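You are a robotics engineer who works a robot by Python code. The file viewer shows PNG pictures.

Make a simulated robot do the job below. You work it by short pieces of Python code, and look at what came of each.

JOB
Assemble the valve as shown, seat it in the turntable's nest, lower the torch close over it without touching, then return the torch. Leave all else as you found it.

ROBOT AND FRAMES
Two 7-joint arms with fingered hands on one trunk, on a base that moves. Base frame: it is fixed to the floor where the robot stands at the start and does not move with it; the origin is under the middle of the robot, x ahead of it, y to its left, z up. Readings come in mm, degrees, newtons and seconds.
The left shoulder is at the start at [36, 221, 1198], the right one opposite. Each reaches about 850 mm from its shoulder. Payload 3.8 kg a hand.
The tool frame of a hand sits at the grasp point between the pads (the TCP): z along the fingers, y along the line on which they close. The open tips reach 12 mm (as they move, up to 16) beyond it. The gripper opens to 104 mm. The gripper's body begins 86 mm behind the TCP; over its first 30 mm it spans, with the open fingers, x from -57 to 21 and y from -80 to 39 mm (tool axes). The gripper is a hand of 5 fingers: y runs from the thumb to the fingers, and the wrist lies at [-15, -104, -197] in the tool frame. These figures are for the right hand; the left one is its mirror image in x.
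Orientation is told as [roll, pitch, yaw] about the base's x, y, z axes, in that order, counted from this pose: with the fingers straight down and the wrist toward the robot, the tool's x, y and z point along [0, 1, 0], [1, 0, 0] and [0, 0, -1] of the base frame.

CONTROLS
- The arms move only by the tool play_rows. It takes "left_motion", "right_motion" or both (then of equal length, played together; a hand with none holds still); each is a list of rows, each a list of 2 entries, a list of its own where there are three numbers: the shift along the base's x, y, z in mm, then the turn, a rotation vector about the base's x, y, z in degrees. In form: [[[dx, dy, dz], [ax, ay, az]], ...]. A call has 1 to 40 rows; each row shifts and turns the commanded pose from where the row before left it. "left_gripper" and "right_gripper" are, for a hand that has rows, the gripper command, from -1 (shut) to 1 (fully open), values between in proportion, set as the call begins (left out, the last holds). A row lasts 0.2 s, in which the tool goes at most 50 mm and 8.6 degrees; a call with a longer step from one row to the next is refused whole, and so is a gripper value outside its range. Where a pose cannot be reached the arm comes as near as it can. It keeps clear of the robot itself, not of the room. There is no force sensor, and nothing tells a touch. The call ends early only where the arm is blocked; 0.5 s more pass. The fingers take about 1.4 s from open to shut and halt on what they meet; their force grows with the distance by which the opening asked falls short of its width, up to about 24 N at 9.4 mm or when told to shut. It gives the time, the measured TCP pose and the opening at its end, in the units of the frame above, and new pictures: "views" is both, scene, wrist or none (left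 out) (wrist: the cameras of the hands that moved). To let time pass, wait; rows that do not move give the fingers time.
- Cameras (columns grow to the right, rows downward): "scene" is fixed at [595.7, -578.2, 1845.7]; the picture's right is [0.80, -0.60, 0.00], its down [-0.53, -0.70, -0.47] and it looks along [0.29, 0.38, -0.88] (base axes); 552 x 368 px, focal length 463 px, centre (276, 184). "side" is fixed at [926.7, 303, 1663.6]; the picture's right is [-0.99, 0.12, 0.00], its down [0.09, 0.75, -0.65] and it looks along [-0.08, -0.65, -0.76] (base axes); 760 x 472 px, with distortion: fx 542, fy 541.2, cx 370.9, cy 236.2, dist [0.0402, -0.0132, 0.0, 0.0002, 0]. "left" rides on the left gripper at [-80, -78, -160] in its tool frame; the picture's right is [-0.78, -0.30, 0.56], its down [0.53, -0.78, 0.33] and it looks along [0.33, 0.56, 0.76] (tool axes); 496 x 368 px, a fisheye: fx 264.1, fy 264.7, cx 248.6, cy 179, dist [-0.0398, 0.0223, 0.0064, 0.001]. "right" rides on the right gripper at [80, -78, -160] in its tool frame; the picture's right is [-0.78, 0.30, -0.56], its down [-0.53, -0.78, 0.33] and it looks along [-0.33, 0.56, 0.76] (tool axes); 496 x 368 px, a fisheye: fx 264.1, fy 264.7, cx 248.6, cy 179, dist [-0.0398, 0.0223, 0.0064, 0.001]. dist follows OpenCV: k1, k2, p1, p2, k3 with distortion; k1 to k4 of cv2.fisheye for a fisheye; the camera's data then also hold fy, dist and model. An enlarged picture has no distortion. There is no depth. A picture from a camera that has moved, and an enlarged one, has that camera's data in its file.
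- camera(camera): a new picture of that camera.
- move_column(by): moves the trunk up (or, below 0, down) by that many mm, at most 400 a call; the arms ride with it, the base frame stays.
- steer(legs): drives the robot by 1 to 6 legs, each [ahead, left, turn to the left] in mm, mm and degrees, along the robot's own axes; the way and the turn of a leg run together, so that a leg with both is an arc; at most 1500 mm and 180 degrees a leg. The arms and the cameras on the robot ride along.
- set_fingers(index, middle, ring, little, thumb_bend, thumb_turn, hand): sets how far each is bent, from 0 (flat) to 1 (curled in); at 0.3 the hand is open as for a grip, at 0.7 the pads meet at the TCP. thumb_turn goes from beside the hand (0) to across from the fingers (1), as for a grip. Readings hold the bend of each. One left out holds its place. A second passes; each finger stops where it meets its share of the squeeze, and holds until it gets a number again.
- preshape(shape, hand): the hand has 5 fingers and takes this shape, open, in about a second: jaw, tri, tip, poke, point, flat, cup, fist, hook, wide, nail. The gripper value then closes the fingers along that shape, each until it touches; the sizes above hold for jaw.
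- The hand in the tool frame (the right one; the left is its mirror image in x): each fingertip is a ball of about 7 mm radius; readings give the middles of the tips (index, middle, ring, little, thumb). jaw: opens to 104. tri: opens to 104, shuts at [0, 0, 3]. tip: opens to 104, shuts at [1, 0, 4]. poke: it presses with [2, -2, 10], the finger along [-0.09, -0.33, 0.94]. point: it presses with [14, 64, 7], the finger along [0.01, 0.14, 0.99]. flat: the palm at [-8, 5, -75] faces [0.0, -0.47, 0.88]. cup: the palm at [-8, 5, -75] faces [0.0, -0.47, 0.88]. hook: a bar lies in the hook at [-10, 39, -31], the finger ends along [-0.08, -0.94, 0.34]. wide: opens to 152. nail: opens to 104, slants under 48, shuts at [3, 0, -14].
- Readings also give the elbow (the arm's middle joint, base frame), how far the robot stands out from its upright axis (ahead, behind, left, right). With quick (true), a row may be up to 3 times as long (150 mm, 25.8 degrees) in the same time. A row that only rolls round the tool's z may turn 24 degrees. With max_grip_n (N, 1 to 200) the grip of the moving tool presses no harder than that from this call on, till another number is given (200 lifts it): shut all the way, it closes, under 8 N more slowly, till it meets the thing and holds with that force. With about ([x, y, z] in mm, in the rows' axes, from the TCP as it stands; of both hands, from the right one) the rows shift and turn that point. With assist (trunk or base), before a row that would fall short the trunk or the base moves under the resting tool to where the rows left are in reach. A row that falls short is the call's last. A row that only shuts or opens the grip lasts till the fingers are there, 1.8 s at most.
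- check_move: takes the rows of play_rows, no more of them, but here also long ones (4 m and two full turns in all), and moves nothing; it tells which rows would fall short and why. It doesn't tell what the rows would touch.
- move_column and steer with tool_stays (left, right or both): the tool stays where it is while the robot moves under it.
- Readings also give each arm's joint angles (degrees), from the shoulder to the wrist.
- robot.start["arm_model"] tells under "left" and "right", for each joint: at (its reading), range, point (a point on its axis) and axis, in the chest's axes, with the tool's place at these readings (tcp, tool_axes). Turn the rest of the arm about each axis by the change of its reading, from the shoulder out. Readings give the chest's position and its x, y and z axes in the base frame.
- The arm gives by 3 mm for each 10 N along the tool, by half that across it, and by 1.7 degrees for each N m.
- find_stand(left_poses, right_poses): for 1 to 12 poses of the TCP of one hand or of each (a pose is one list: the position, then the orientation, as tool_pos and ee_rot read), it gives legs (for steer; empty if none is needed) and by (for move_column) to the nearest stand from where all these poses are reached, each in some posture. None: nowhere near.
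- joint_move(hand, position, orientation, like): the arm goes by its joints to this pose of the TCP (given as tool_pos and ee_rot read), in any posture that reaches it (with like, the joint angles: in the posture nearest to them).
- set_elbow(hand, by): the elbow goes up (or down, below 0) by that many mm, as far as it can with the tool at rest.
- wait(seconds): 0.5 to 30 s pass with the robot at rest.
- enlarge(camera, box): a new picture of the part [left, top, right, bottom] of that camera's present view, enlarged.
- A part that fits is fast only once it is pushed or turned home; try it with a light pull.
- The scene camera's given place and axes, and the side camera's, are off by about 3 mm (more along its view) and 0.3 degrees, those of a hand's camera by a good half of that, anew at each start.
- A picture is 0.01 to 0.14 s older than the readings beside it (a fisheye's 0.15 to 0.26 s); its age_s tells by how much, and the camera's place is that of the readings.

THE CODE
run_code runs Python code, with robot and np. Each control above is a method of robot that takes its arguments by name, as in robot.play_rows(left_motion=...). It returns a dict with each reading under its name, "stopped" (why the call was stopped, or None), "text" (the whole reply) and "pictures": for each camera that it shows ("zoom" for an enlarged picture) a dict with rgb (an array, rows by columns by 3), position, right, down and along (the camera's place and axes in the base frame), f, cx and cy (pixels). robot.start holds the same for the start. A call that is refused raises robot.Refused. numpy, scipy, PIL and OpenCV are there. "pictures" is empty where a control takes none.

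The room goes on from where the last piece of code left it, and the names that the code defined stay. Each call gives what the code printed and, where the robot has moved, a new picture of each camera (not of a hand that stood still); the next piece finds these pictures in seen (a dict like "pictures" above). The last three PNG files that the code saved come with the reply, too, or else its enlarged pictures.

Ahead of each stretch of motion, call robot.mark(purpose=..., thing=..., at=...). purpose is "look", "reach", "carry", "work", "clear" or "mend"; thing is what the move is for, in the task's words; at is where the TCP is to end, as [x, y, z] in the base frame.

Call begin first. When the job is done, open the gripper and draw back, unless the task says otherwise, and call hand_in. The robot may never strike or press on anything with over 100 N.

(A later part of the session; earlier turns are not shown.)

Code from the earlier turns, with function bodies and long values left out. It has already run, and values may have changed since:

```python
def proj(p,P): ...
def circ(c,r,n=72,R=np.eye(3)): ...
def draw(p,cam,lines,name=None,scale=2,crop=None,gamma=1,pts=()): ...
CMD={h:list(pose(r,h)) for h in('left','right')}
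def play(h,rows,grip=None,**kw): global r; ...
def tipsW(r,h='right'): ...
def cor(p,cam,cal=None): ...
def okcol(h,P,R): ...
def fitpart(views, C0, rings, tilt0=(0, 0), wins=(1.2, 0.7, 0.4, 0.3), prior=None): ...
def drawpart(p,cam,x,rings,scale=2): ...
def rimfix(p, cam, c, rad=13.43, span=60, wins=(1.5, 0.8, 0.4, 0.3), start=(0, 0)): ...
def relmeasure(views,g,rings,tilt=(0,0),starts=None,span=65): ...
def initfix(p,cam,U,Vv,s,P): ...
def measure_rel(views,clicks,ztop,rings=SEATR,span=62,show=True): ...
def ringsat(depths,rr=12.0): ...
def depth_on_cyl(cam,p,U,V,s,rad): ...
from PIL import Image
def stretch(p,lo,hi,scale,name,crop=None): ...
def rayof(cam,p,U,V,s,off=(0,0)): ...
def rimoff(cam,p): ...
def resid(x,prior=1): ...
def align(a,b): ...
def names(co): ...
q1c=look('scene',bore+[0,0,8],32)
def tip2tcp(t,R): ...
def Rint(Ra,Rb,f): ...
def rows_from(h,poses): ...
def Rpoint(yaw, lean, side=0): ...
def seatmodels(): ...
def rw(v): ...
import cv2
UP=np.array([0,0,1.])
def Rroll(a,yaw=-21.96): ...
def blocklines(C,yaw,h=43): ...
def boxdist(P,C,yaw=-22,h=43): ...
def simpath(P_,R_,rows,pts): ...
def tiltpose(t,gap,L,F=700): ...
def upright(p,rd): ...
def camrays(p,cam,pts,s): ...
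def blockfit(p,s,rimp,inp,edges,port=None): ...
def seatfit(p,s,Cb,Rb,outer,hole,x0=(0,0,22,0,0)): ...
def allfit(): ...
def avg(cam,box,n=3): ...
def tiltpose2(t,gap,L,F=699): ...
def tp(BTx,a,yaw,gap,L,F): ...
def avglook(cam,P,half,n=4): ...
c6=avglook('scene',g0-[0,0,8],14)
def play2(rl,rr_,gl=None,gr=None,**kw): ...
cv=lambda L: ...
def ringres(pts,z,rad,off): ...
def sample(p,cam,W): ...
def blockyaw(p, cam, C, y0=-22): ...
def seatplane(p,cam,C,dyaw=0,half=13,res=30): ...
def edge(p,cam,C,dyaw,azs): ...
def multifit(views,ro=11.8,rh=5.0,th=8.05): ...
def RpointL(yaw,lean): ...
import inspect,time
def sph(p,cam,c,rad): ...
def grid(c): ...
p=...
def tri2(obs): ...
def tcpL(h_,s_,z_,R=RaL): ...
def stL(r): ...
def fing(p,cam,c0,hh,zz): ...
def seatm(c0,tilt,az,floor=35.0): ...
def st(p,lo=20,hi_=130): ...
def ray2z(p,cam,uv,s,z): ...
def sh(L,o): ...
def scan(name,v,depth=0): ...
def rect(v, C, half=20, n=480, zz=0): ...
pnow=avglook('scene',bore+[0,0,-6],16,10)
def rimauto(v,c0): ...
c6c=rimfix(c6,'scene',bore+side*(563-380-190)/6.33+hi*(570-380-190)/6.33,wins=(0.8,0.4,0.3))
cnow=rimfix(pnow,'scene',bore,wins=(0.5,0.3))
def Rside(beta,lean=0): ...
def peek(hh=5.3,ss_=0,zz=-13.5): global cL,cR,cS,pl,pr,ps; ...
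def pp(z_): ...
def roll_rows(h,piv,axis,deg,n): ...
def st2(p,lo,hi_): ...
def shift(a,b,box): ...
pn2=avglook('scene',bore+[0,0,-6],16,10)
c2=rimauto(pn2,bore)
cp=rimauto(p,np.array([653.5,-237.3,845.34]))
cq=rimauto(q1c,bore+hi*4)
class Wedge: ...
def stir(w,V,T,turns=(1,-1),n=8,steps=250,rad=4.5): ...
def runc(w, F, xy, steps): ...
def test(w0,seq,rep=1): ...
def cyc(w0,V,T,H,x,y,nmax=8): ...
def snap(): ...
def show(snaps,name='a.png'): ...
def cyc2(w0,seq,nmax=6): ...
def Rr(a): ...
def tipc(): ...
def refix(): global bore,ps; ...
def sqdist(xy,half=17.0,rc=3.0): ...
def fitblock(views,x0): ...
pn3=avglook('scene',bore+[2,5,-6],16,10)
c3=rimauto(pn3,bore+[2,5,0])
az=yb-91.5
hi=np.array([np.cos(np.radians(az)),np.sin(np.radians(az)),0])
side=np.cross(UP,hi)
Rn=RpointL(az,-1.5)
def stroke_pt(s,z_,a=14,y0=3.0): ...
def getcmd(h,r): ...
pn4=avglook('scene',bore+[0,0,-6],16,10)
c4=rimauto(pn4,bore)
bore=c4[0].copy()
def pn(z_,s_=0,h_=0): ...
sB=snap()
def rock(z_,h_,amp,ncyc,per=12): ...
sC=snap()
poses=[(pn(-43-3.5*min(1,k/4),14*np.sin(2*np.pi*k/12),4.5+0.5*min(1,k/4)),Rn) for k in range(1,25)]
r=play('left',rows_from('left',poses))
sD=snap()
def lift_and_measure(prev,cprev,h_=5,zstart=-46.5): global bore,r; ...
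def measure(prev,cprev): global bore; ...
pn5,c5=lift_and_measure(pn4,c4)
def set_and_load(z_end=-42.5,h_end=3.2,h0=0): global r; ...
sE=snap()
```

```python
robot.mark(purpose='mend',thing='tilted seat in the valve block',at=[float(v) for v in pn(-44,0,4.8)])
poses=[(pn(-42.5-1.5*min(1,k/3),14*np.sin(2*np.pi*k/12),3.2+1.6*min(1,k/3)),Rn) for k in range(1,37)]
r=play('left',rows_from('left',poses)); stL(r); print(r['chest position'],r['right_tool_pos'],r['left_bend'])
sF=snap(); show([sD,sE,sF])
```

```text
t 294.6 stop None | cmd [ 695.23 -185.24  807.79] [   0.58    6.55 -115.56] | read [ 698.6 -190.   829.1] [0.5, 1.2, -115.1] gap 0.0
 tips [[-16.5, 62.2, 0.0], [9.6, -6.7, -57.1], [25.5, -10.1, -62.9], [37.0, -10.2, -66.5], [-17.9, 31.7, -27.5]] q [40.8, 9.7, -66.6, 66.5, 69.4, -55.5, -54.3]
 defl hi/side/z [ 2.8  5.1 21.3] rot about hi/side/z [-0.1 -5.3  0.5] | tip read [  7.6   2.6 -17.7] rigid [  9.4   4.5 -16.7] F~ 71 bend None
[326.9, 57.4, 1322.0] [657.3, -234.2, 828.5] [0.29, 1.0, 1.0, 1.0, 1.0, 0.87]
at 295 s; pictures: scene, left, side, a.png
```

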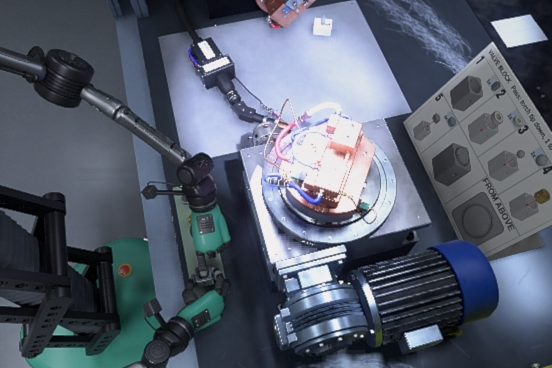

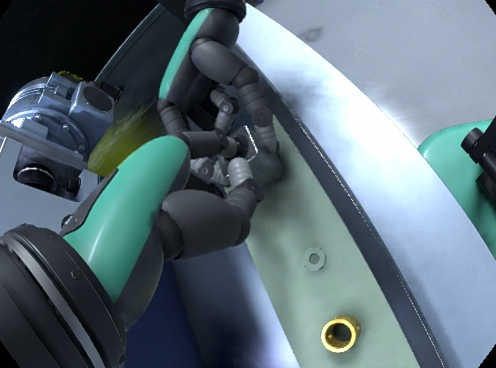

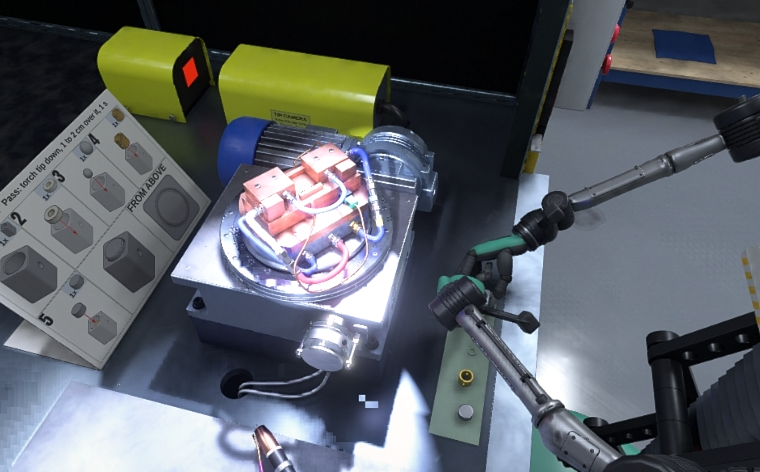

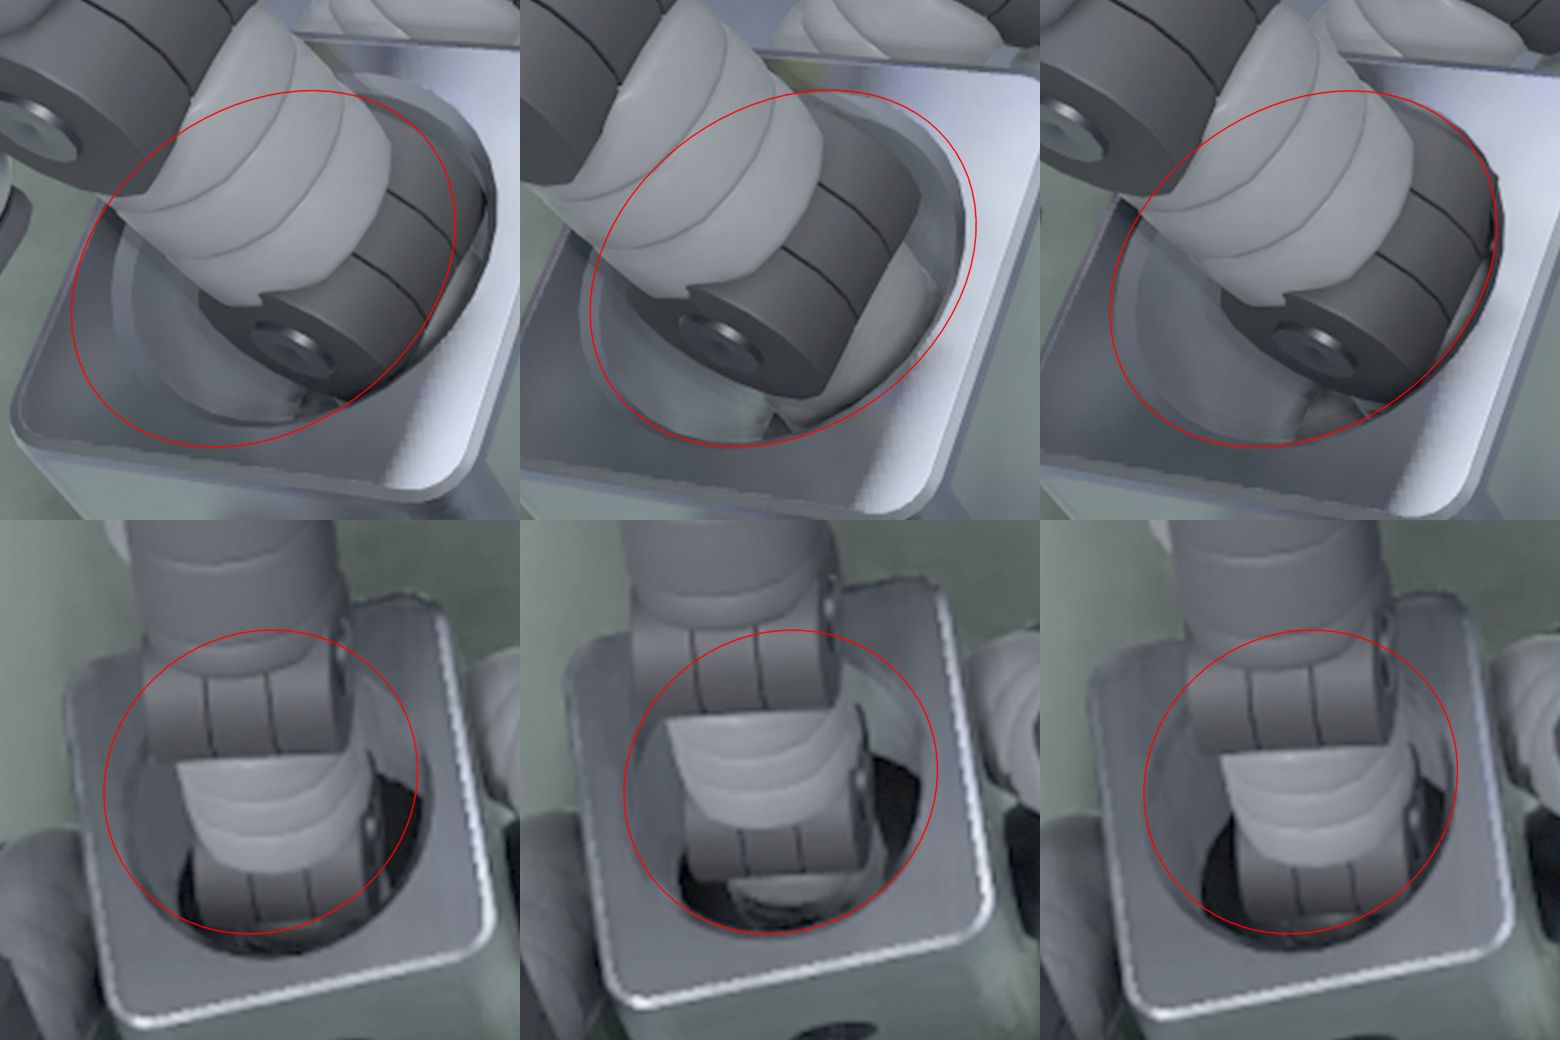

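```python
pn6,c6_=lift_and_measure(pn5,c5,4.8,-44)
```

```text
t 296.8 stop None | cmd [ 701.7  -174.92  871.79] [   0.58    6.55 -115.56] | read [ 700.8 -175.4  871.5] [0.3, 6.5, -115.5] gap 95.7
 tips [[-14.7, 61.6, 0.4], [9.6, -6.7, -57.1], [25.5, -10.1, -62.9], [37.0, -10.2, -66.5], [-17.9, 31.7, -27.5]] q [44.1, 13.5, -67.5, 77.1, 64.8, -63.5, -44.0]
 defl hi/side/z [ 0.8 -0.6 -0.3] rot about hi/side/z [-0.3 -0.   0.1] | tip read [-7.7 -0.3 18.7] rigid [-5.2 -0.2 19.8] F~ -1 bend None
(array([ 657.72, -232.26,  845.34]), np.float64(0.007610772848615994)) 1.0223241206321665 -0.017170813314715407
at 297 s; pictures: scene, left, side, a.png
```

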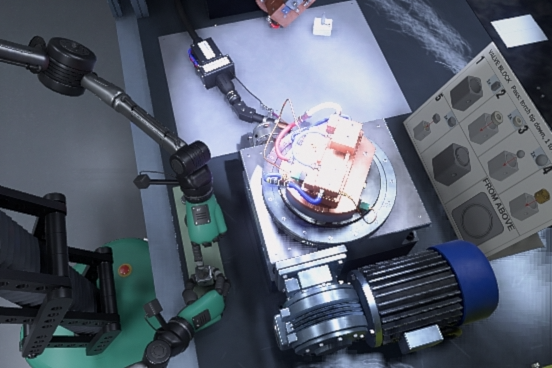

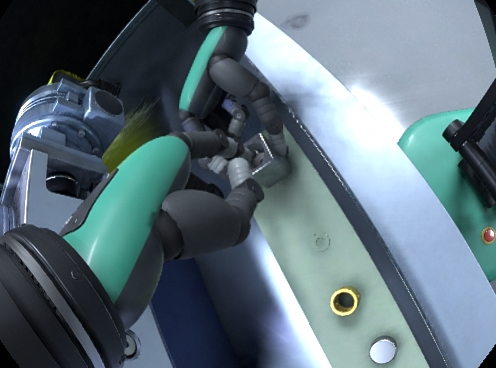

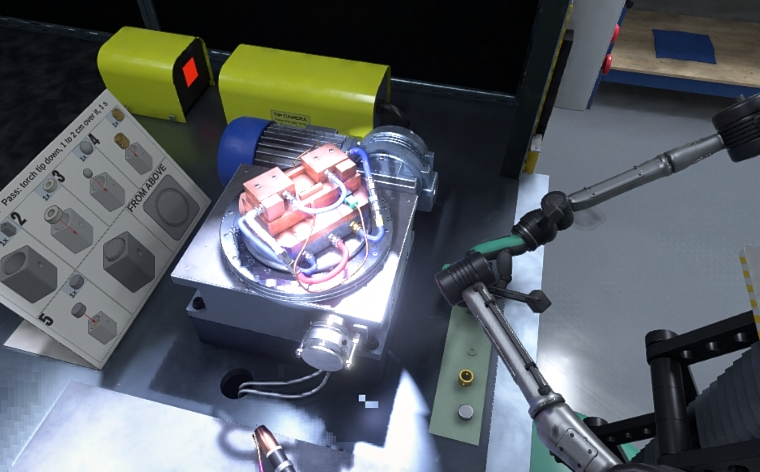

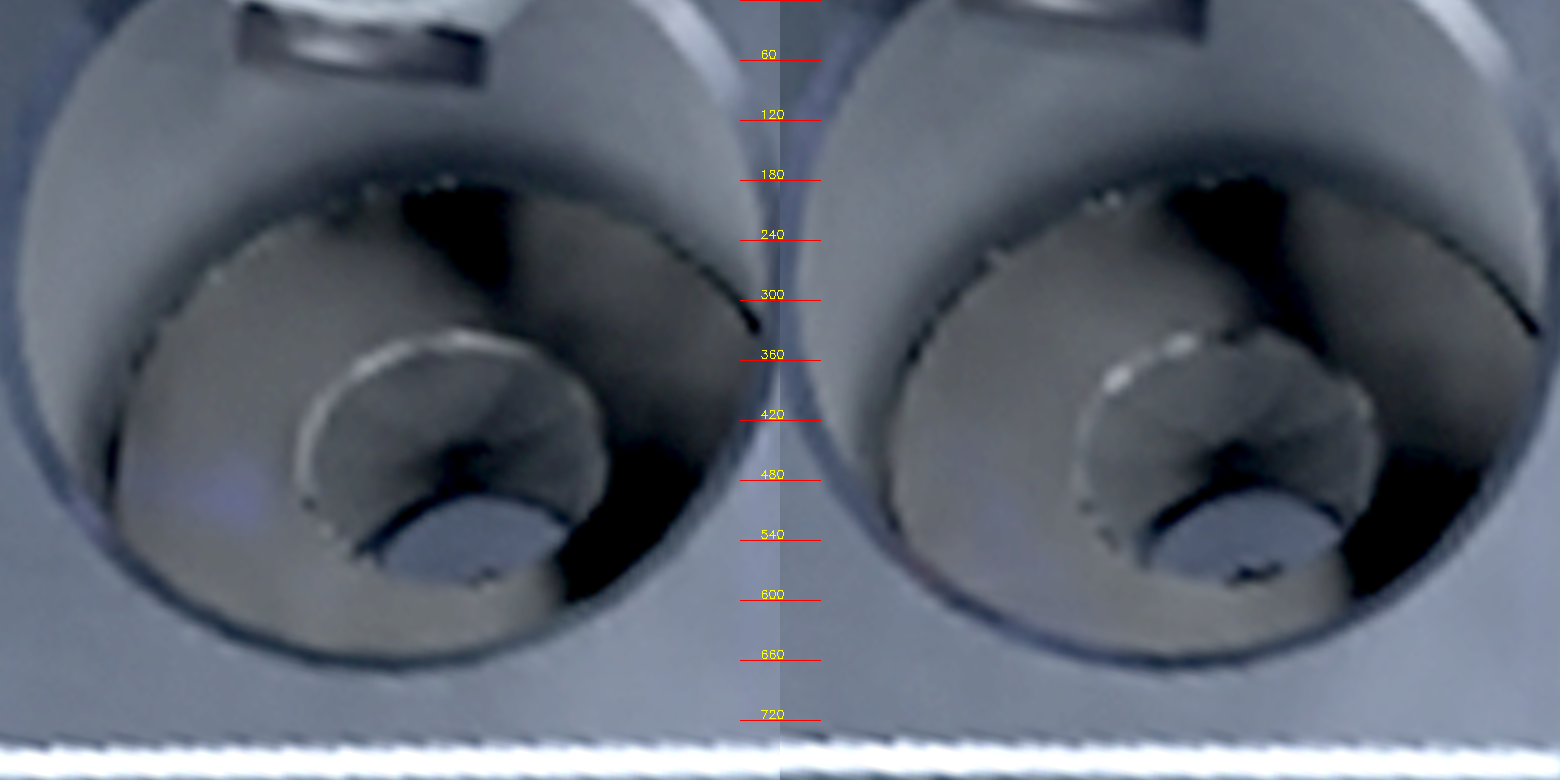

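```python
from scipy.optimize import brentq
def lens(p_,c_):
    n=520; half=13; g=(np.arange(n)+0.5)/n*2*half-half; A,B=np.meshgrid(g,g)
    v=cor(p_,'scene')['position']-c_; u1=np.r_[v[:2]/np.linalg.norm(v[:2]),0]; u2=np.cross(UP,u1); va=np.degrees(np.arctan2(np.linalg.norm(v[:2]),v[2]))
    P=c_+4*u1+A[...,None]*u2+B[...,None]*u1; uv=proj(cor(p_,'scene'),P.reshape(-1,3)).reshape(n,n,2).astype(np.float32)-0.5
    im=cv2.GaussianBlur(cv2.remap(p_['rgb'].astype(np.float32),uv[...,0],uv[...,1],cv2.INTER_CUBIC),(0,0),2)
    d=im[...,2]-im[...,0]; col=slice(262,300)
    lum=im.mean(2)[:,col].mean(1); dd=d[:,col].mean(1)
    gl=np.gradient(lum); gd=np.gradient(dd)
    def pk(y,a,b):
        i=a+np.argmax(y[a:b]); return i+0.5*(y[i-1]-y[i+1])/(y[i-1]-2*y[i]+y[i+1])
    top=pk(gl,310,345); bot=pk(-gd,350,405)
    return va,top/20-9,bot/20-9,im
tiles=[]
for nm,p_,c_ in(('q1c',q1c,cq),('c6',c6,c6c),('p',p,cp),('pnow',pnow,cnow),('pn2',pn2,c2),('pn3',pn3,c3),('pn4',pn4,c4),('pn5',pn5,c5),('pn6',pn6,c6_)):
    va,t_,b_,im=lens(p_,c_[0]); hgt=(b_-t_)*np.cos(np.radians(va))*1.025
    al=brentq(lambda a:10*np.cos(np.radians(a))-7.6*np.sin(np.radians(a))-hgt,0,70)
    print(nm,round(va,2),round(t_,2),round(b_,2),'lens',round(hgt,2),'angle',round(al,1),'tilt~',round(al-va+0.6,1))
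    a=(np.clip((im-15)/90,0,1)**0.7*255).astype(np.uint8)[180:440,130:430].copy()
    for y in(t_,b_): cv2.line(a,(130,int((y+9)*20-180)),(175,int((y+9)*20-180)),(255,0,0),1)
    tiles.append(a)
tiles.append(0*tiles[0]); Image.fromarray(np.vstack([np.hstack(tiles[:5]),np.hstack(tiles[5:])])).save('a.png')
```

```text
q1c 19.04 7.82 9.16 lens 1.3 angle 46.8 tilt~ 28.4
c6 19.25 8.09 10.07 lens 1.92 angle 44.0 tilt~ 25.3
p 19.11 7.88 10.32 lens 2.36 angle 41.9 tilt~ 23.4
pnow 19.25 7.98 10.48 lens 2.42 angle 41.7 tilt~ 23.0
pn2 19.22 7.97 10.58 lens 2.53 angle 41.2 tilt~ 22.5
pn3 19.64 8.16 10.65 lens 2.41 angle 41.7 tilt~ 22.7
pn4 19.39 8.09 10.6 lens 2.42 angle 41.6 tilt~ 22.8
pn5 19.45 8.13 10.75 lens 2.53 angle 41.1 tilt~ 22.3
pn6 19.4 8.01 10.68 lens 2.59 angle 40.9 tilt~ 22.1
at 297 s; pictures: a.png
```

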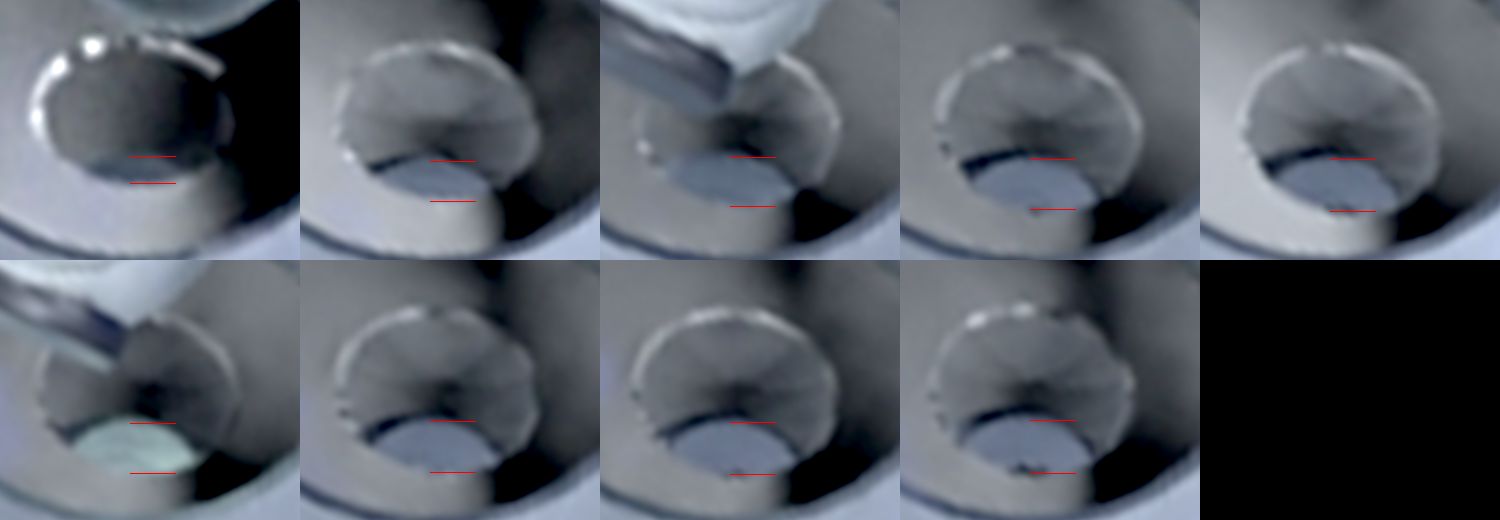

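```python
def mk(k,mu,th0):
    w=Wedge(k,mu,4,th0); a=12*np.cos(np.radians(th0))+4*np.sin(np.radians(th0)); w.d[:-2]=-a; return w
def tilt(w): return np.degrees(np.arcsin(-w.a[0]))
t_=time.time(); CASES={}
for th0,tgt in((25,22.5),(23.5,21.0)):
    for mu in(0.25,0.5,0.8):
        lo,hi_=150,12000
        for it in range(7):
            k=np.sqrt(lo*hi_); w=mk(k,mu,th0); w.run((15,0,-82),(7.5,0),int(1200+k*0.5))
            if tilt(w)<tgt: lo=k
            else: hi_=k
        k=hi_; w=mk(k,mu,th0); w.run((15,0,-82),(7.5,0),int(1500+k*0.6)); w.run2((0,0,-1),(0,0),200); CASES[(th0,mu)]=w
        print(th0,mu,round(k),w.st(),round(time.time()-t_))
```

```text
25 0.25 3157 22.6/+0.0 gap -0.02 N 164 6
25 0.5 1437 22.6/+0.0 gap -0.03 N 84 10
25 0.8 776 22.7/+0.0 gap -0.04 N 51 12
23.5 0.25 4762 21.0/+0.0 gap -0.01 N 180 18
23.5 0.5 2167 21.1/+0.0 gap -0.02 N 89 23
23.5 0.8 1131 21.2/+0.0 gap -0.03 N 53 27
at 297 s; pictures: none, as the robot has not moved
```

```python
def ev(w0,seq,nmax=3):
    w=w0.copy(); sc=max(1,w.k/1200)
    for i in range(nmax):
        for F,xy,n_ in seq:
            w.run2(F,xy,int(n_*sc))
            if -w.a[0]<0.24: return f'thr{i+1}'
    return f'{tilt(w)-tilt(w0):+.1f}'
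def spot(a,rad,V=76,lean=0.3,xoff=0):
    c,s=np.cos(np.radians(a)),np.sin(np.radians(a)); return ((lean*V*c,lean*V*s,-V),(rad*c+xoff,rad*s),350)
S={
 'nail 0':[spot(0,9.5)],
 'nail +-25':[spot(25,9.6),spot(-25,9.6)],
 'nail +-45':[spot(45,9.8),spot(-45,9.8)],
 'nail 60,0':[spot(60,10),spot(0,9.5)],
 'nail +-60,0':[spot(60,10),spot(0,9.5),spot(-60,10),spot(0,9.5)],
 'pad +-45':[spot(45,4.2,xoff=2.5),spot(-45,4.2,xoff=2.5)],
 'corner y4.5':[((22,10,-76),(8,4.5),350),((22,-10,-76),(8,-4.5),350)],
}
t_=time.time()
for nm,seq in S.items():
    print(f'{nm:13s}',[ev(w,seq) for key,w in CASES.items() if key[1]>0.3 or key[0]==25],round(time.time()-t_))
```

```text
nail 0        ['-0.4', '-0.6', '-0.8', '-0.6', '-0.9'] 2
nail +-25     ['-1.4', '-2.4', 'thr3', 'thr3', 'thr2'] 6
nail +-45     ['-1.1', '-2.5', 'thr3', 'thr3', 'thr2'] 10
nail 60,0     ['-2.0', '-1.2', '-1.2', '-1.6', '-1.4'] 15
nail +-60,0   ['-1.9', '-2.2', '-3.9', '-2.5', 'thr2'] 25
pad +-45      ['-0.2', '-0.9', '-2.1', '-0.9', '-2.3'] 29
corner y4.5   ['-1.4', '-2.1', '-6.8', '-4.5', 'thr2'] 33
at 297 s; pictures: none, as the robot has not moved
```

```python
tl=tipsW(r,'left')[0]; print(tl-bore)
nr=avglook('right',tl+[0,0,2],15,6); ns_=avglook('scene',tl+[0,0,2],15,8); nl=avglook('left',tl+[0,0,2],15,5)
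draw(nr,'right',[],'a.png',scale=2,gamma=0.6); draw(ns_,'scene',[],'b.png',scale=3,gamma=0.6,crop=(400,150,1250,950)); draw(nl,'left',[],'c.png',scale=2,gamma=0.6)
for p_,cam in((nr,'right'),(ns_,'scene'),(nl,'left')):
    v=tl-cor(p_,cam)['position']; d=np.linalg.norm(v); v/=d; print(cam,np.round([v@hi,v@side,v[2]],2),round(d))
```

```text
[ 3.49  8.   18.71]
right [-0.57  0.43 -0.71] 173
scene [-0.33 -0.09 -0.94] 1041
left [ 0.54  0.3  -0.78] 222
at 297 s; pictures: a.png, b.png, c.png
```

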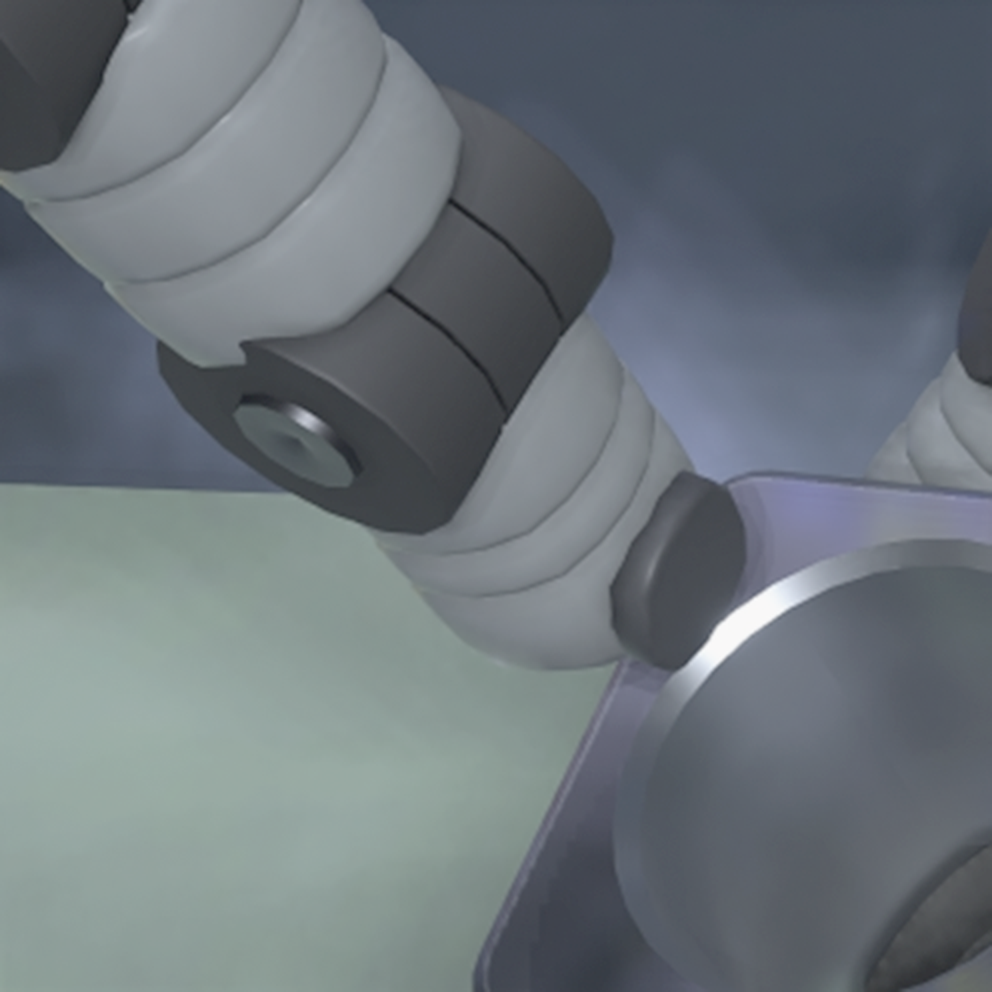

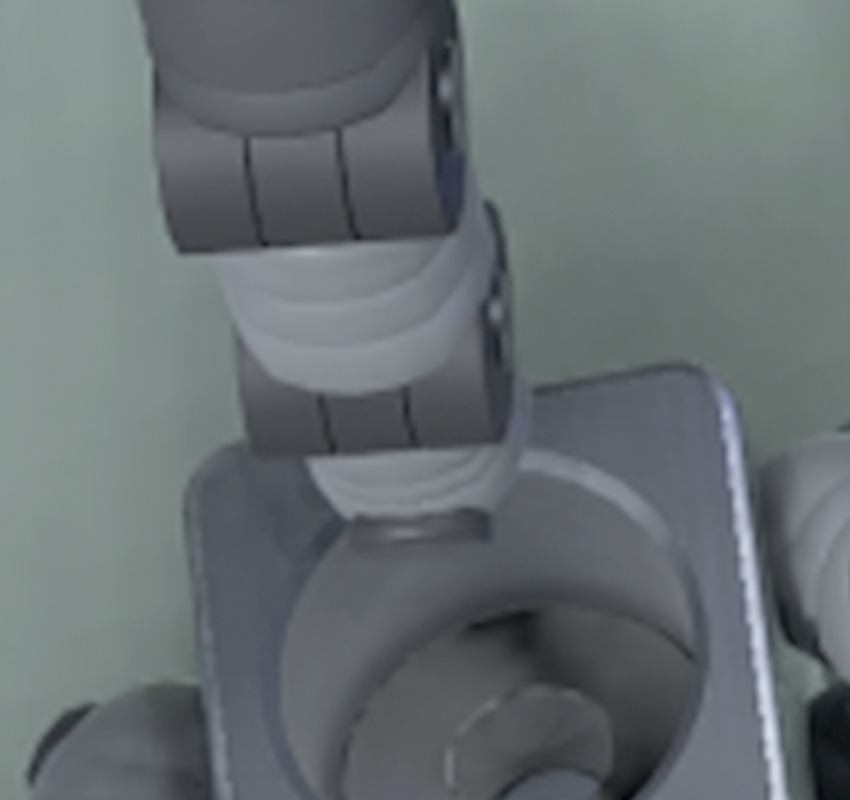

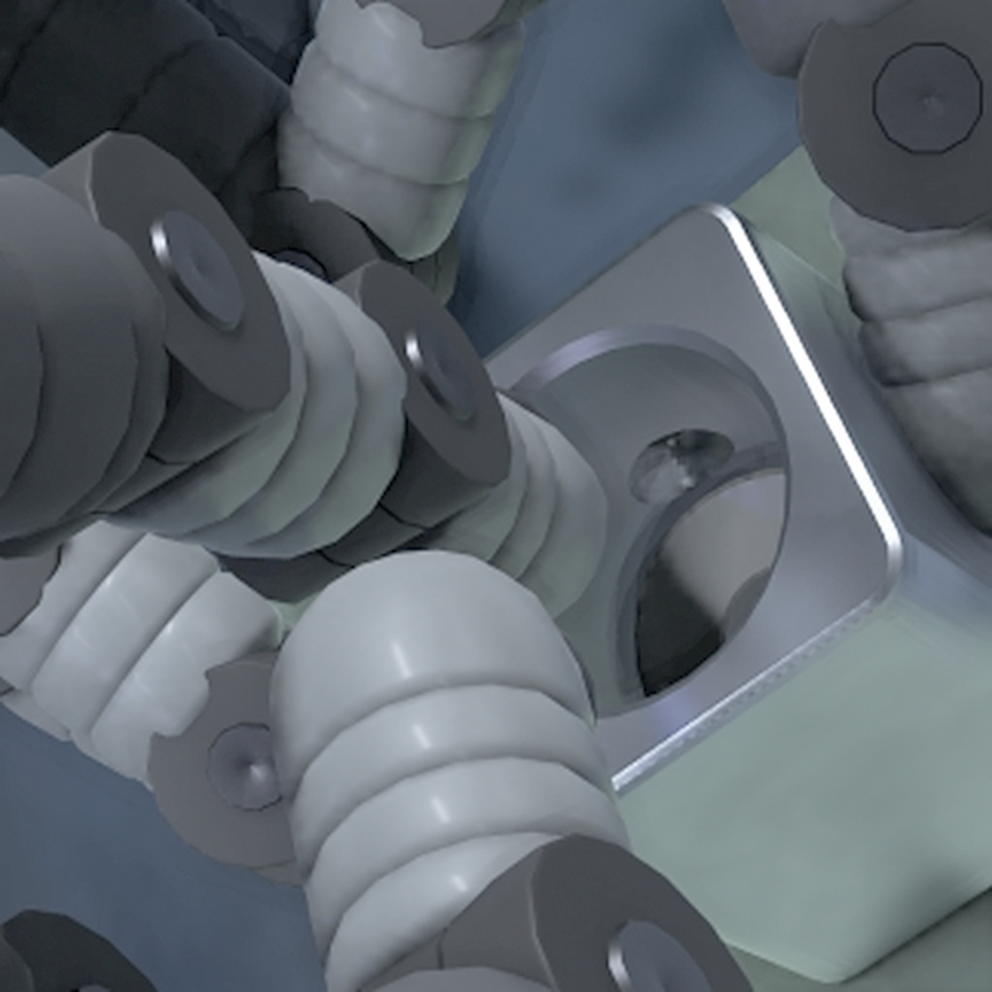

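```python
def onplane(p_,cam,uv,s,P0,n):
    o,D=camrays(p_,cam,[uv],s); return o+D[0]*(((P0-o)@n)/(D[0]@n))
def hs(d): return np.round([d@hi,d@side,d[2]],1)
Bc=onplane(nr,'right',(545,530),2,bore+UP*19.3,UP); print('ball',hs(Bc-bore))
for nm,uv in(('nail prox outer',(664,565)),('nail prox inner',(645,530)),('nail distal outer',(730,608))):
    print(nm,hs(onplane(nr,'right',uv,2,Bc,side)-Bc))
print('DIP disc',hs(onplane(nr,'right',(293,445),2,Bc-side*8.0,side)-Bc))
# seat's high edge and port, from the left camera
cL=rimfix(nl,'left',bore,wins=(2,1,0.5,0.3))[0]; print('left rim',hs(cL-bore))
im=draw(nl,'left',[circ(cL,13.43)]+[seatm(cL,t_,az,35.0)[0] for t_ in(22.1,19)]+[np.array([cL+hi*np.sqrt(156.25-(4*np.cos(t_))**2)+side*4*np.cos(t_)+UP*(-18.6+4*np.sin(t_)) for t_ in np.linspace(0,6.3,40)])],None,scale=5,gamma=0.55,crop=(1400,750,2150,1900))
Image.fromarray(im).save('a.png')
```

```text
ball [-10.2   0.7  19.3]
nail prox outer [ 5.7  0.  -2. ]
nail prox inner [6.  0.  0.9]
nail distal outer [ 7.8 -0.  -5.2]
DIP disc [ 0.2 -8.  17.6]
left rim [-1.4  1.1  0. ]
at 297 s; pictures: a.png
```

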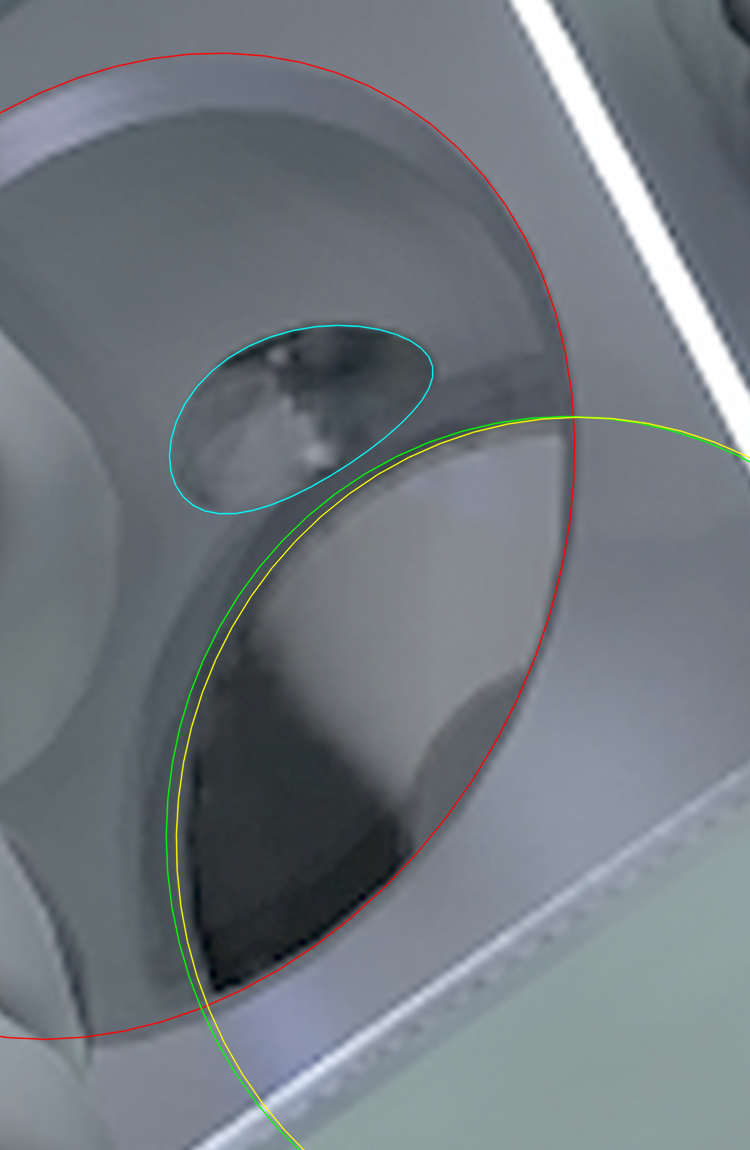

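```python
Rn=RpointL(az,2.0)
def pn(z_,s_=0,h_=0): return tcpL(3.4-0.05*max(0,-15.5-z_)+h_,0.3-0.05*max(0,-16.5-z_)+s_,z_,Rn)
robot.mark(purpose='mend',thing='tilted seat in the valve block',at=[float(v) for v in pn(-42)])
Rc=CMD['left'][1]
poses=[(tcpL(*a,Rint(Rc,Rn,f)),Rint(Rc,Rn,f)) for a,f in(((-4,0.3,17),0.4),((0,0.4,10),0.8),((2,0.4,2),1),((2.8,0.4,-5),1),((3.2,0.3,-10),1),((3.4,0.3,-13),1))]+[(pn(z_),Rn) for z_ in(-16,-20)]
r=play('left',rows_from('left',poses)); stL(r)
def snap3(): return dict(r=avglook('right',bore,20,2),s=avglook('scene',bore,20,4),l=avglook('left',bore,20,2))
def show3(snaps,name='a.png'):
    rowsI=[[],[],[]]
    for sn in snaps:
        for p_,cam,sc,L in((sn['r'],'right',1.3,rowsI[0]),(sn['s'],'scene',2.6,rowsI[1]),(sn['l'],'left',1.5,rowsI[2])):
            im=draw(st2(p_,5,140),cam,[circ(bore,13.45)],None,scale=sc); hw=220
            u,v=(proj(cor(p_,cam),[bore])[0]*sc).astype(int); u=min(max(u,hw),im.shape[1]-hw); v=min(max(v,hw),im.shape[0]-hw); L.append(im[v-hw:v+hw,u-hw:u+hw])
    Image.fromarray(np.vstack([np.hstack(x) for x in rowsI])).save(name)
sG=snap3()
r=play('left',rows_from('left',[(pn(z_),Rn) for z_ in(-25,-30,-34,-37.5,-40,-42)])); stL(r); print(r['left_bend'])
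sH=snap3(); show3([sG,sH])
```

```text
t 298.7 stop None | cmd [ 696.9  -184.5   835.67] [   0.58   10.05 -115.56] | read [ 696.3 -184.5  840.2] [0.5, 9.2, -115.5] gap 95.7
 tips [[-14.7, 61.6, 0.4], [9.6, -6.7, -57.1], [25.5, -10.1, -62.9], [37.0, -10.2, -66.5], [-17.9, 31.7, -27.5]] q [43.8, 8.6, -69.6, 69.3, 62.2, -61.4, -45.1]
 defl hi/side/z [ 0.3 -0.5  4.5] rot about hi/side/z [-0.1 -0.8  0.1] | tip read [  1.   -0.4 -15.5] rigid [  3.6  -0.3 -14.5] F~ 15 bend None
t 300.3 stop None | cmd [ 696.38 -183.03  813.67] [   0.58   10.05 -115.56] | read [ 698.6 -185.3  835.5] [0.5, 4.7, -115.9] gap 0.2
 tips [[-14.7, 62.2, -0.6], [9.6, -6.7, -57.1], [25.5, -10.1, -62.9], [37.0, -10.2, -66.5], [-17.9, 31.7, -27.5]] q [42.1, 9.1, -67.5, 67.5, 66.1, -58.5, -50.9]
 defl hi/side/z [ 1.1  3.  21.8] rot about hi/side/z [-0.1 -5.3 -0.3] | tip read [  1.9   1.5 -14.5] rigid [  3.8   1.6 -14.2] F~ 73 bend None
[0.29, 1.0, 1.0, 1.0, 1.0, 0.87]
at 300 s; pictures: scene, left, side, a.png
```

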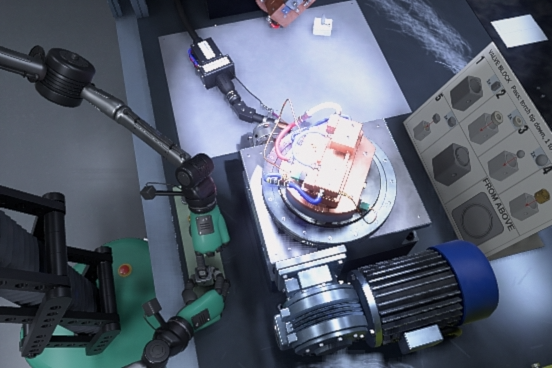

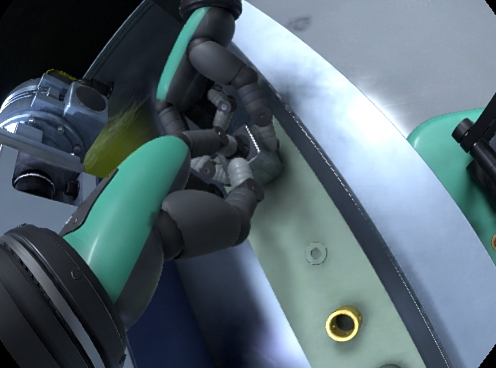

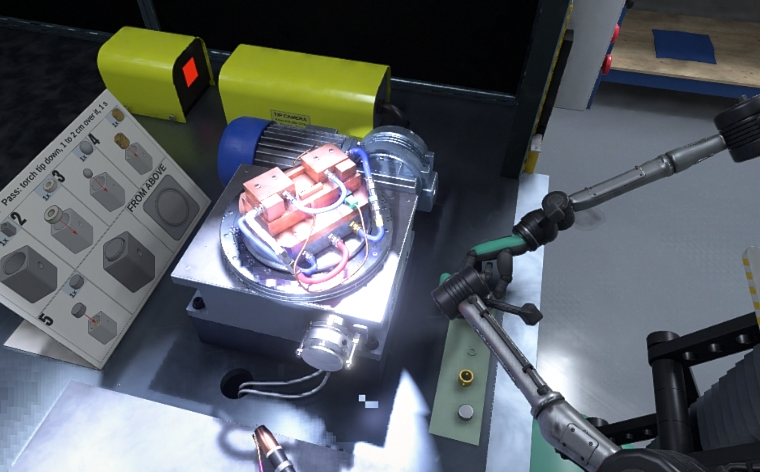

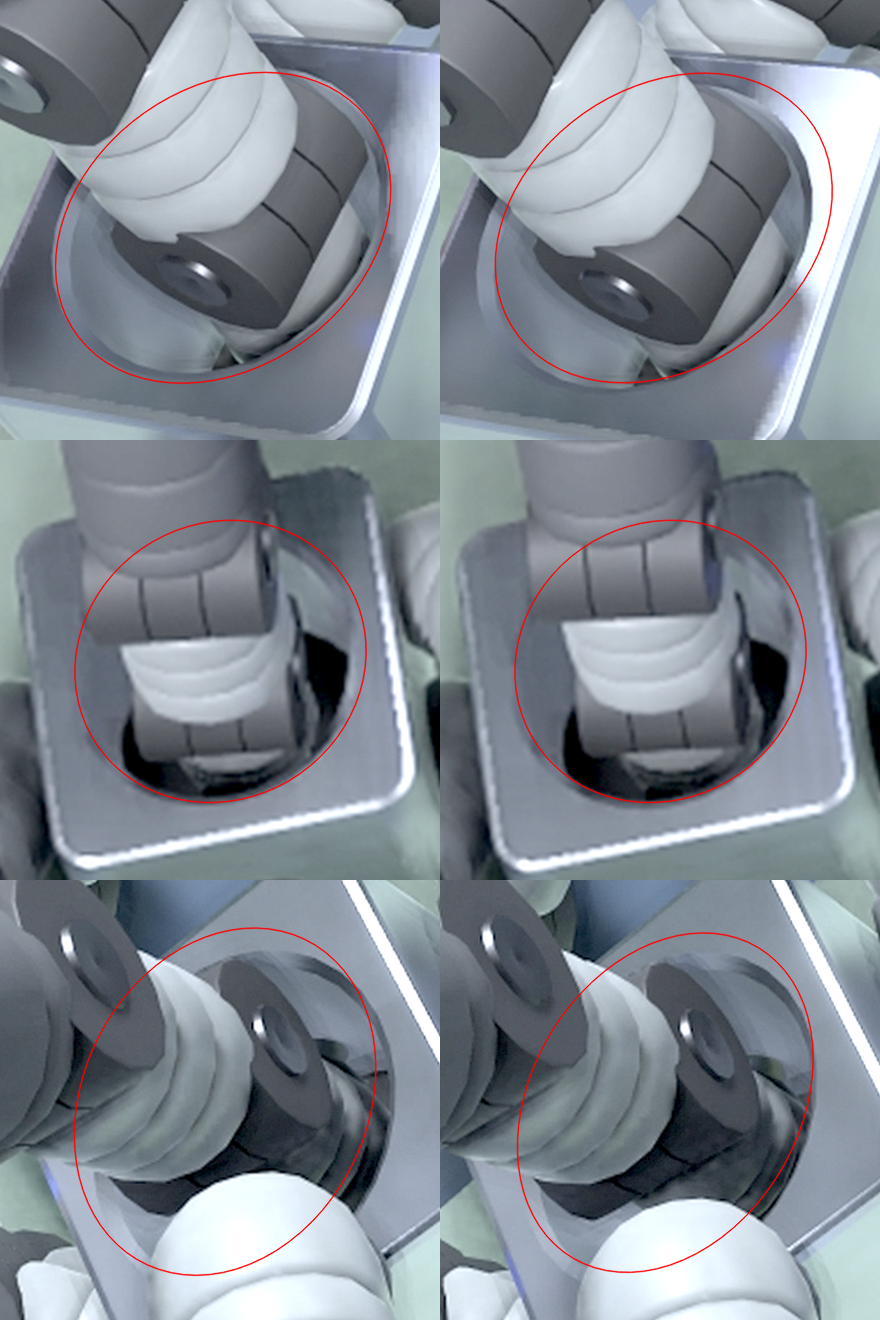

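```python
robot.mark(purpose='mend',thing='tilted seat in the valve block',at=[float(v) for v in pn(-42)])
r=play('left',rows_from('left',rock(-42,0,13,1))); stL(r); print(r['left_bend'])
sI=snap3(); show3([sG,sH,sI])
```

```text
t 303.2 stop None | cmd [ 696.38 -183.03  813.67] [   0.58   10.05 -115.56] | read [ 699.  -185.7  835.6] [0.6, 4.7, -115.4] gap 0.2
 tips [[-14.5, 62.6, 0.1], [9.6, -6.7, -57.1], [25.5, -10.1, -62.9], [37.0, -10.2, -66.5], [-17.9, 31.7, -27.5]] q [42.5, 9.4, -68.4, 67.6, 66.5, -57.8, -50.2]
 defl hi/side/z [ 1.3  3.5 21.9] rot about hi/side/z [ 0.  -5.3  0.2] | tip read [  2.6   2.8 -15.1] rigid [  4.1   2.7 -14.1] F~ 73 bend None
[0.29, 1.0, 1.0, 1.0, 1.0, 0.87]
at 303 s; pictures: scene, side, a.png
```

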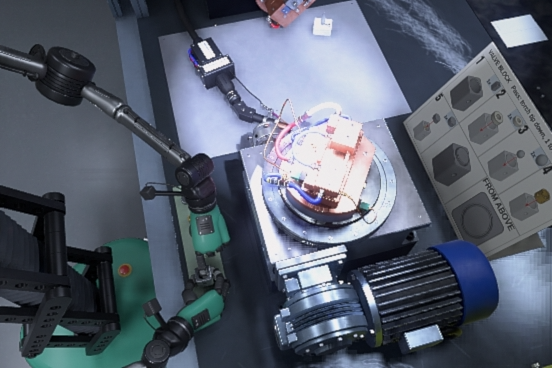

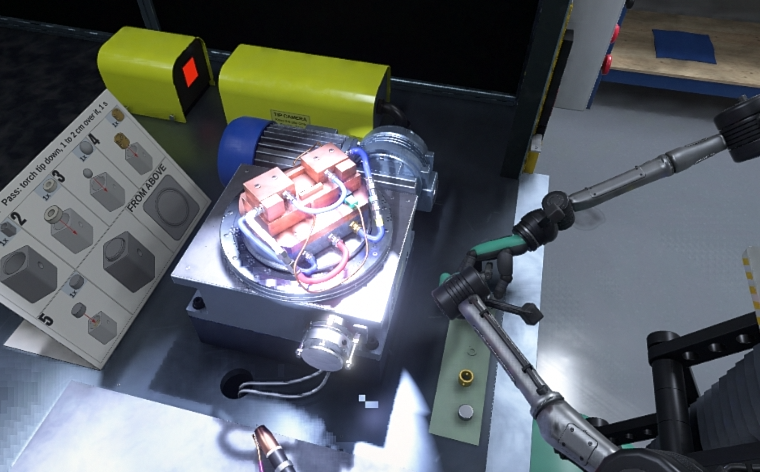

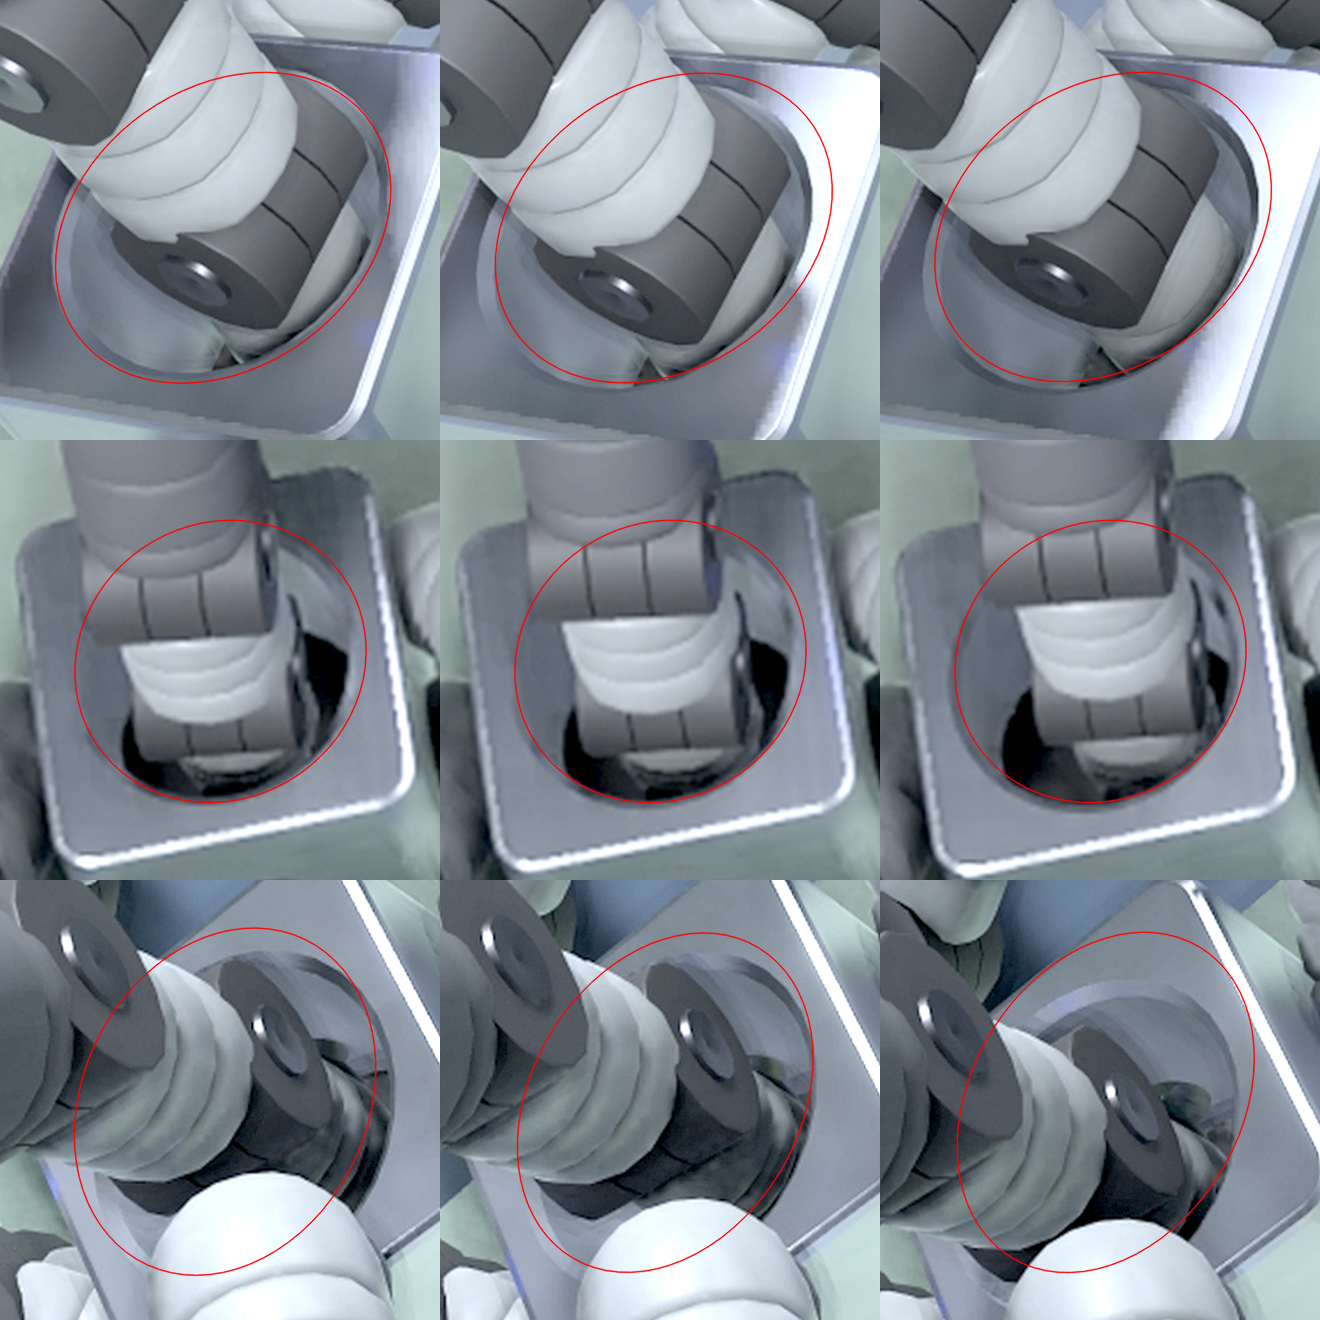

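```python
robot.mark(purpose='mend',thing='tilted seat in the valve block',at=[float(v) for v in pn(-42.5,-1,1)])
poses=[(pn(-42.5,-1-15*np.sin(2*np.pi*k/12),1),Rn) for k in range(1,25)]
r=play('left',rows_from('left',poses)); stL(r); print(r['left_bend'])
sJ=snap3(); show3([sH,sI,sJ])
```

```text
t 308.5 stop None | cmd [ 695.03 -183.47  813.17] [   0.58   10.05 -115.56] | read [ 695.9 -185.4  834.8] [0.6, 4.7, -116.2] gap 95.9
 tips [[-12.3, 61.8, -0.8], [9.6, -6.7, -57.1], [25.5, -10.1, -62.9], [37.0, -10.2, -66.5], [-17.9, 31.7, -27.5]] q [42.0, 9.1, -67.8, 67.6, 66.1, -58.4, -50.9]
 defl hi/side/z [ 1.4  1.6 21.6] rot about hi/side/z [-0.  -5.3 -0.6] | tip read [  2.8   1.2 -14.9] rigid [  4.9  -1.1 -14.9] F~ 72 bend None
[0.29, 1.0, 1.0, 1.0, 1.0, 0.87]
at 308 s; pictures: scene, left, side, a.png
```

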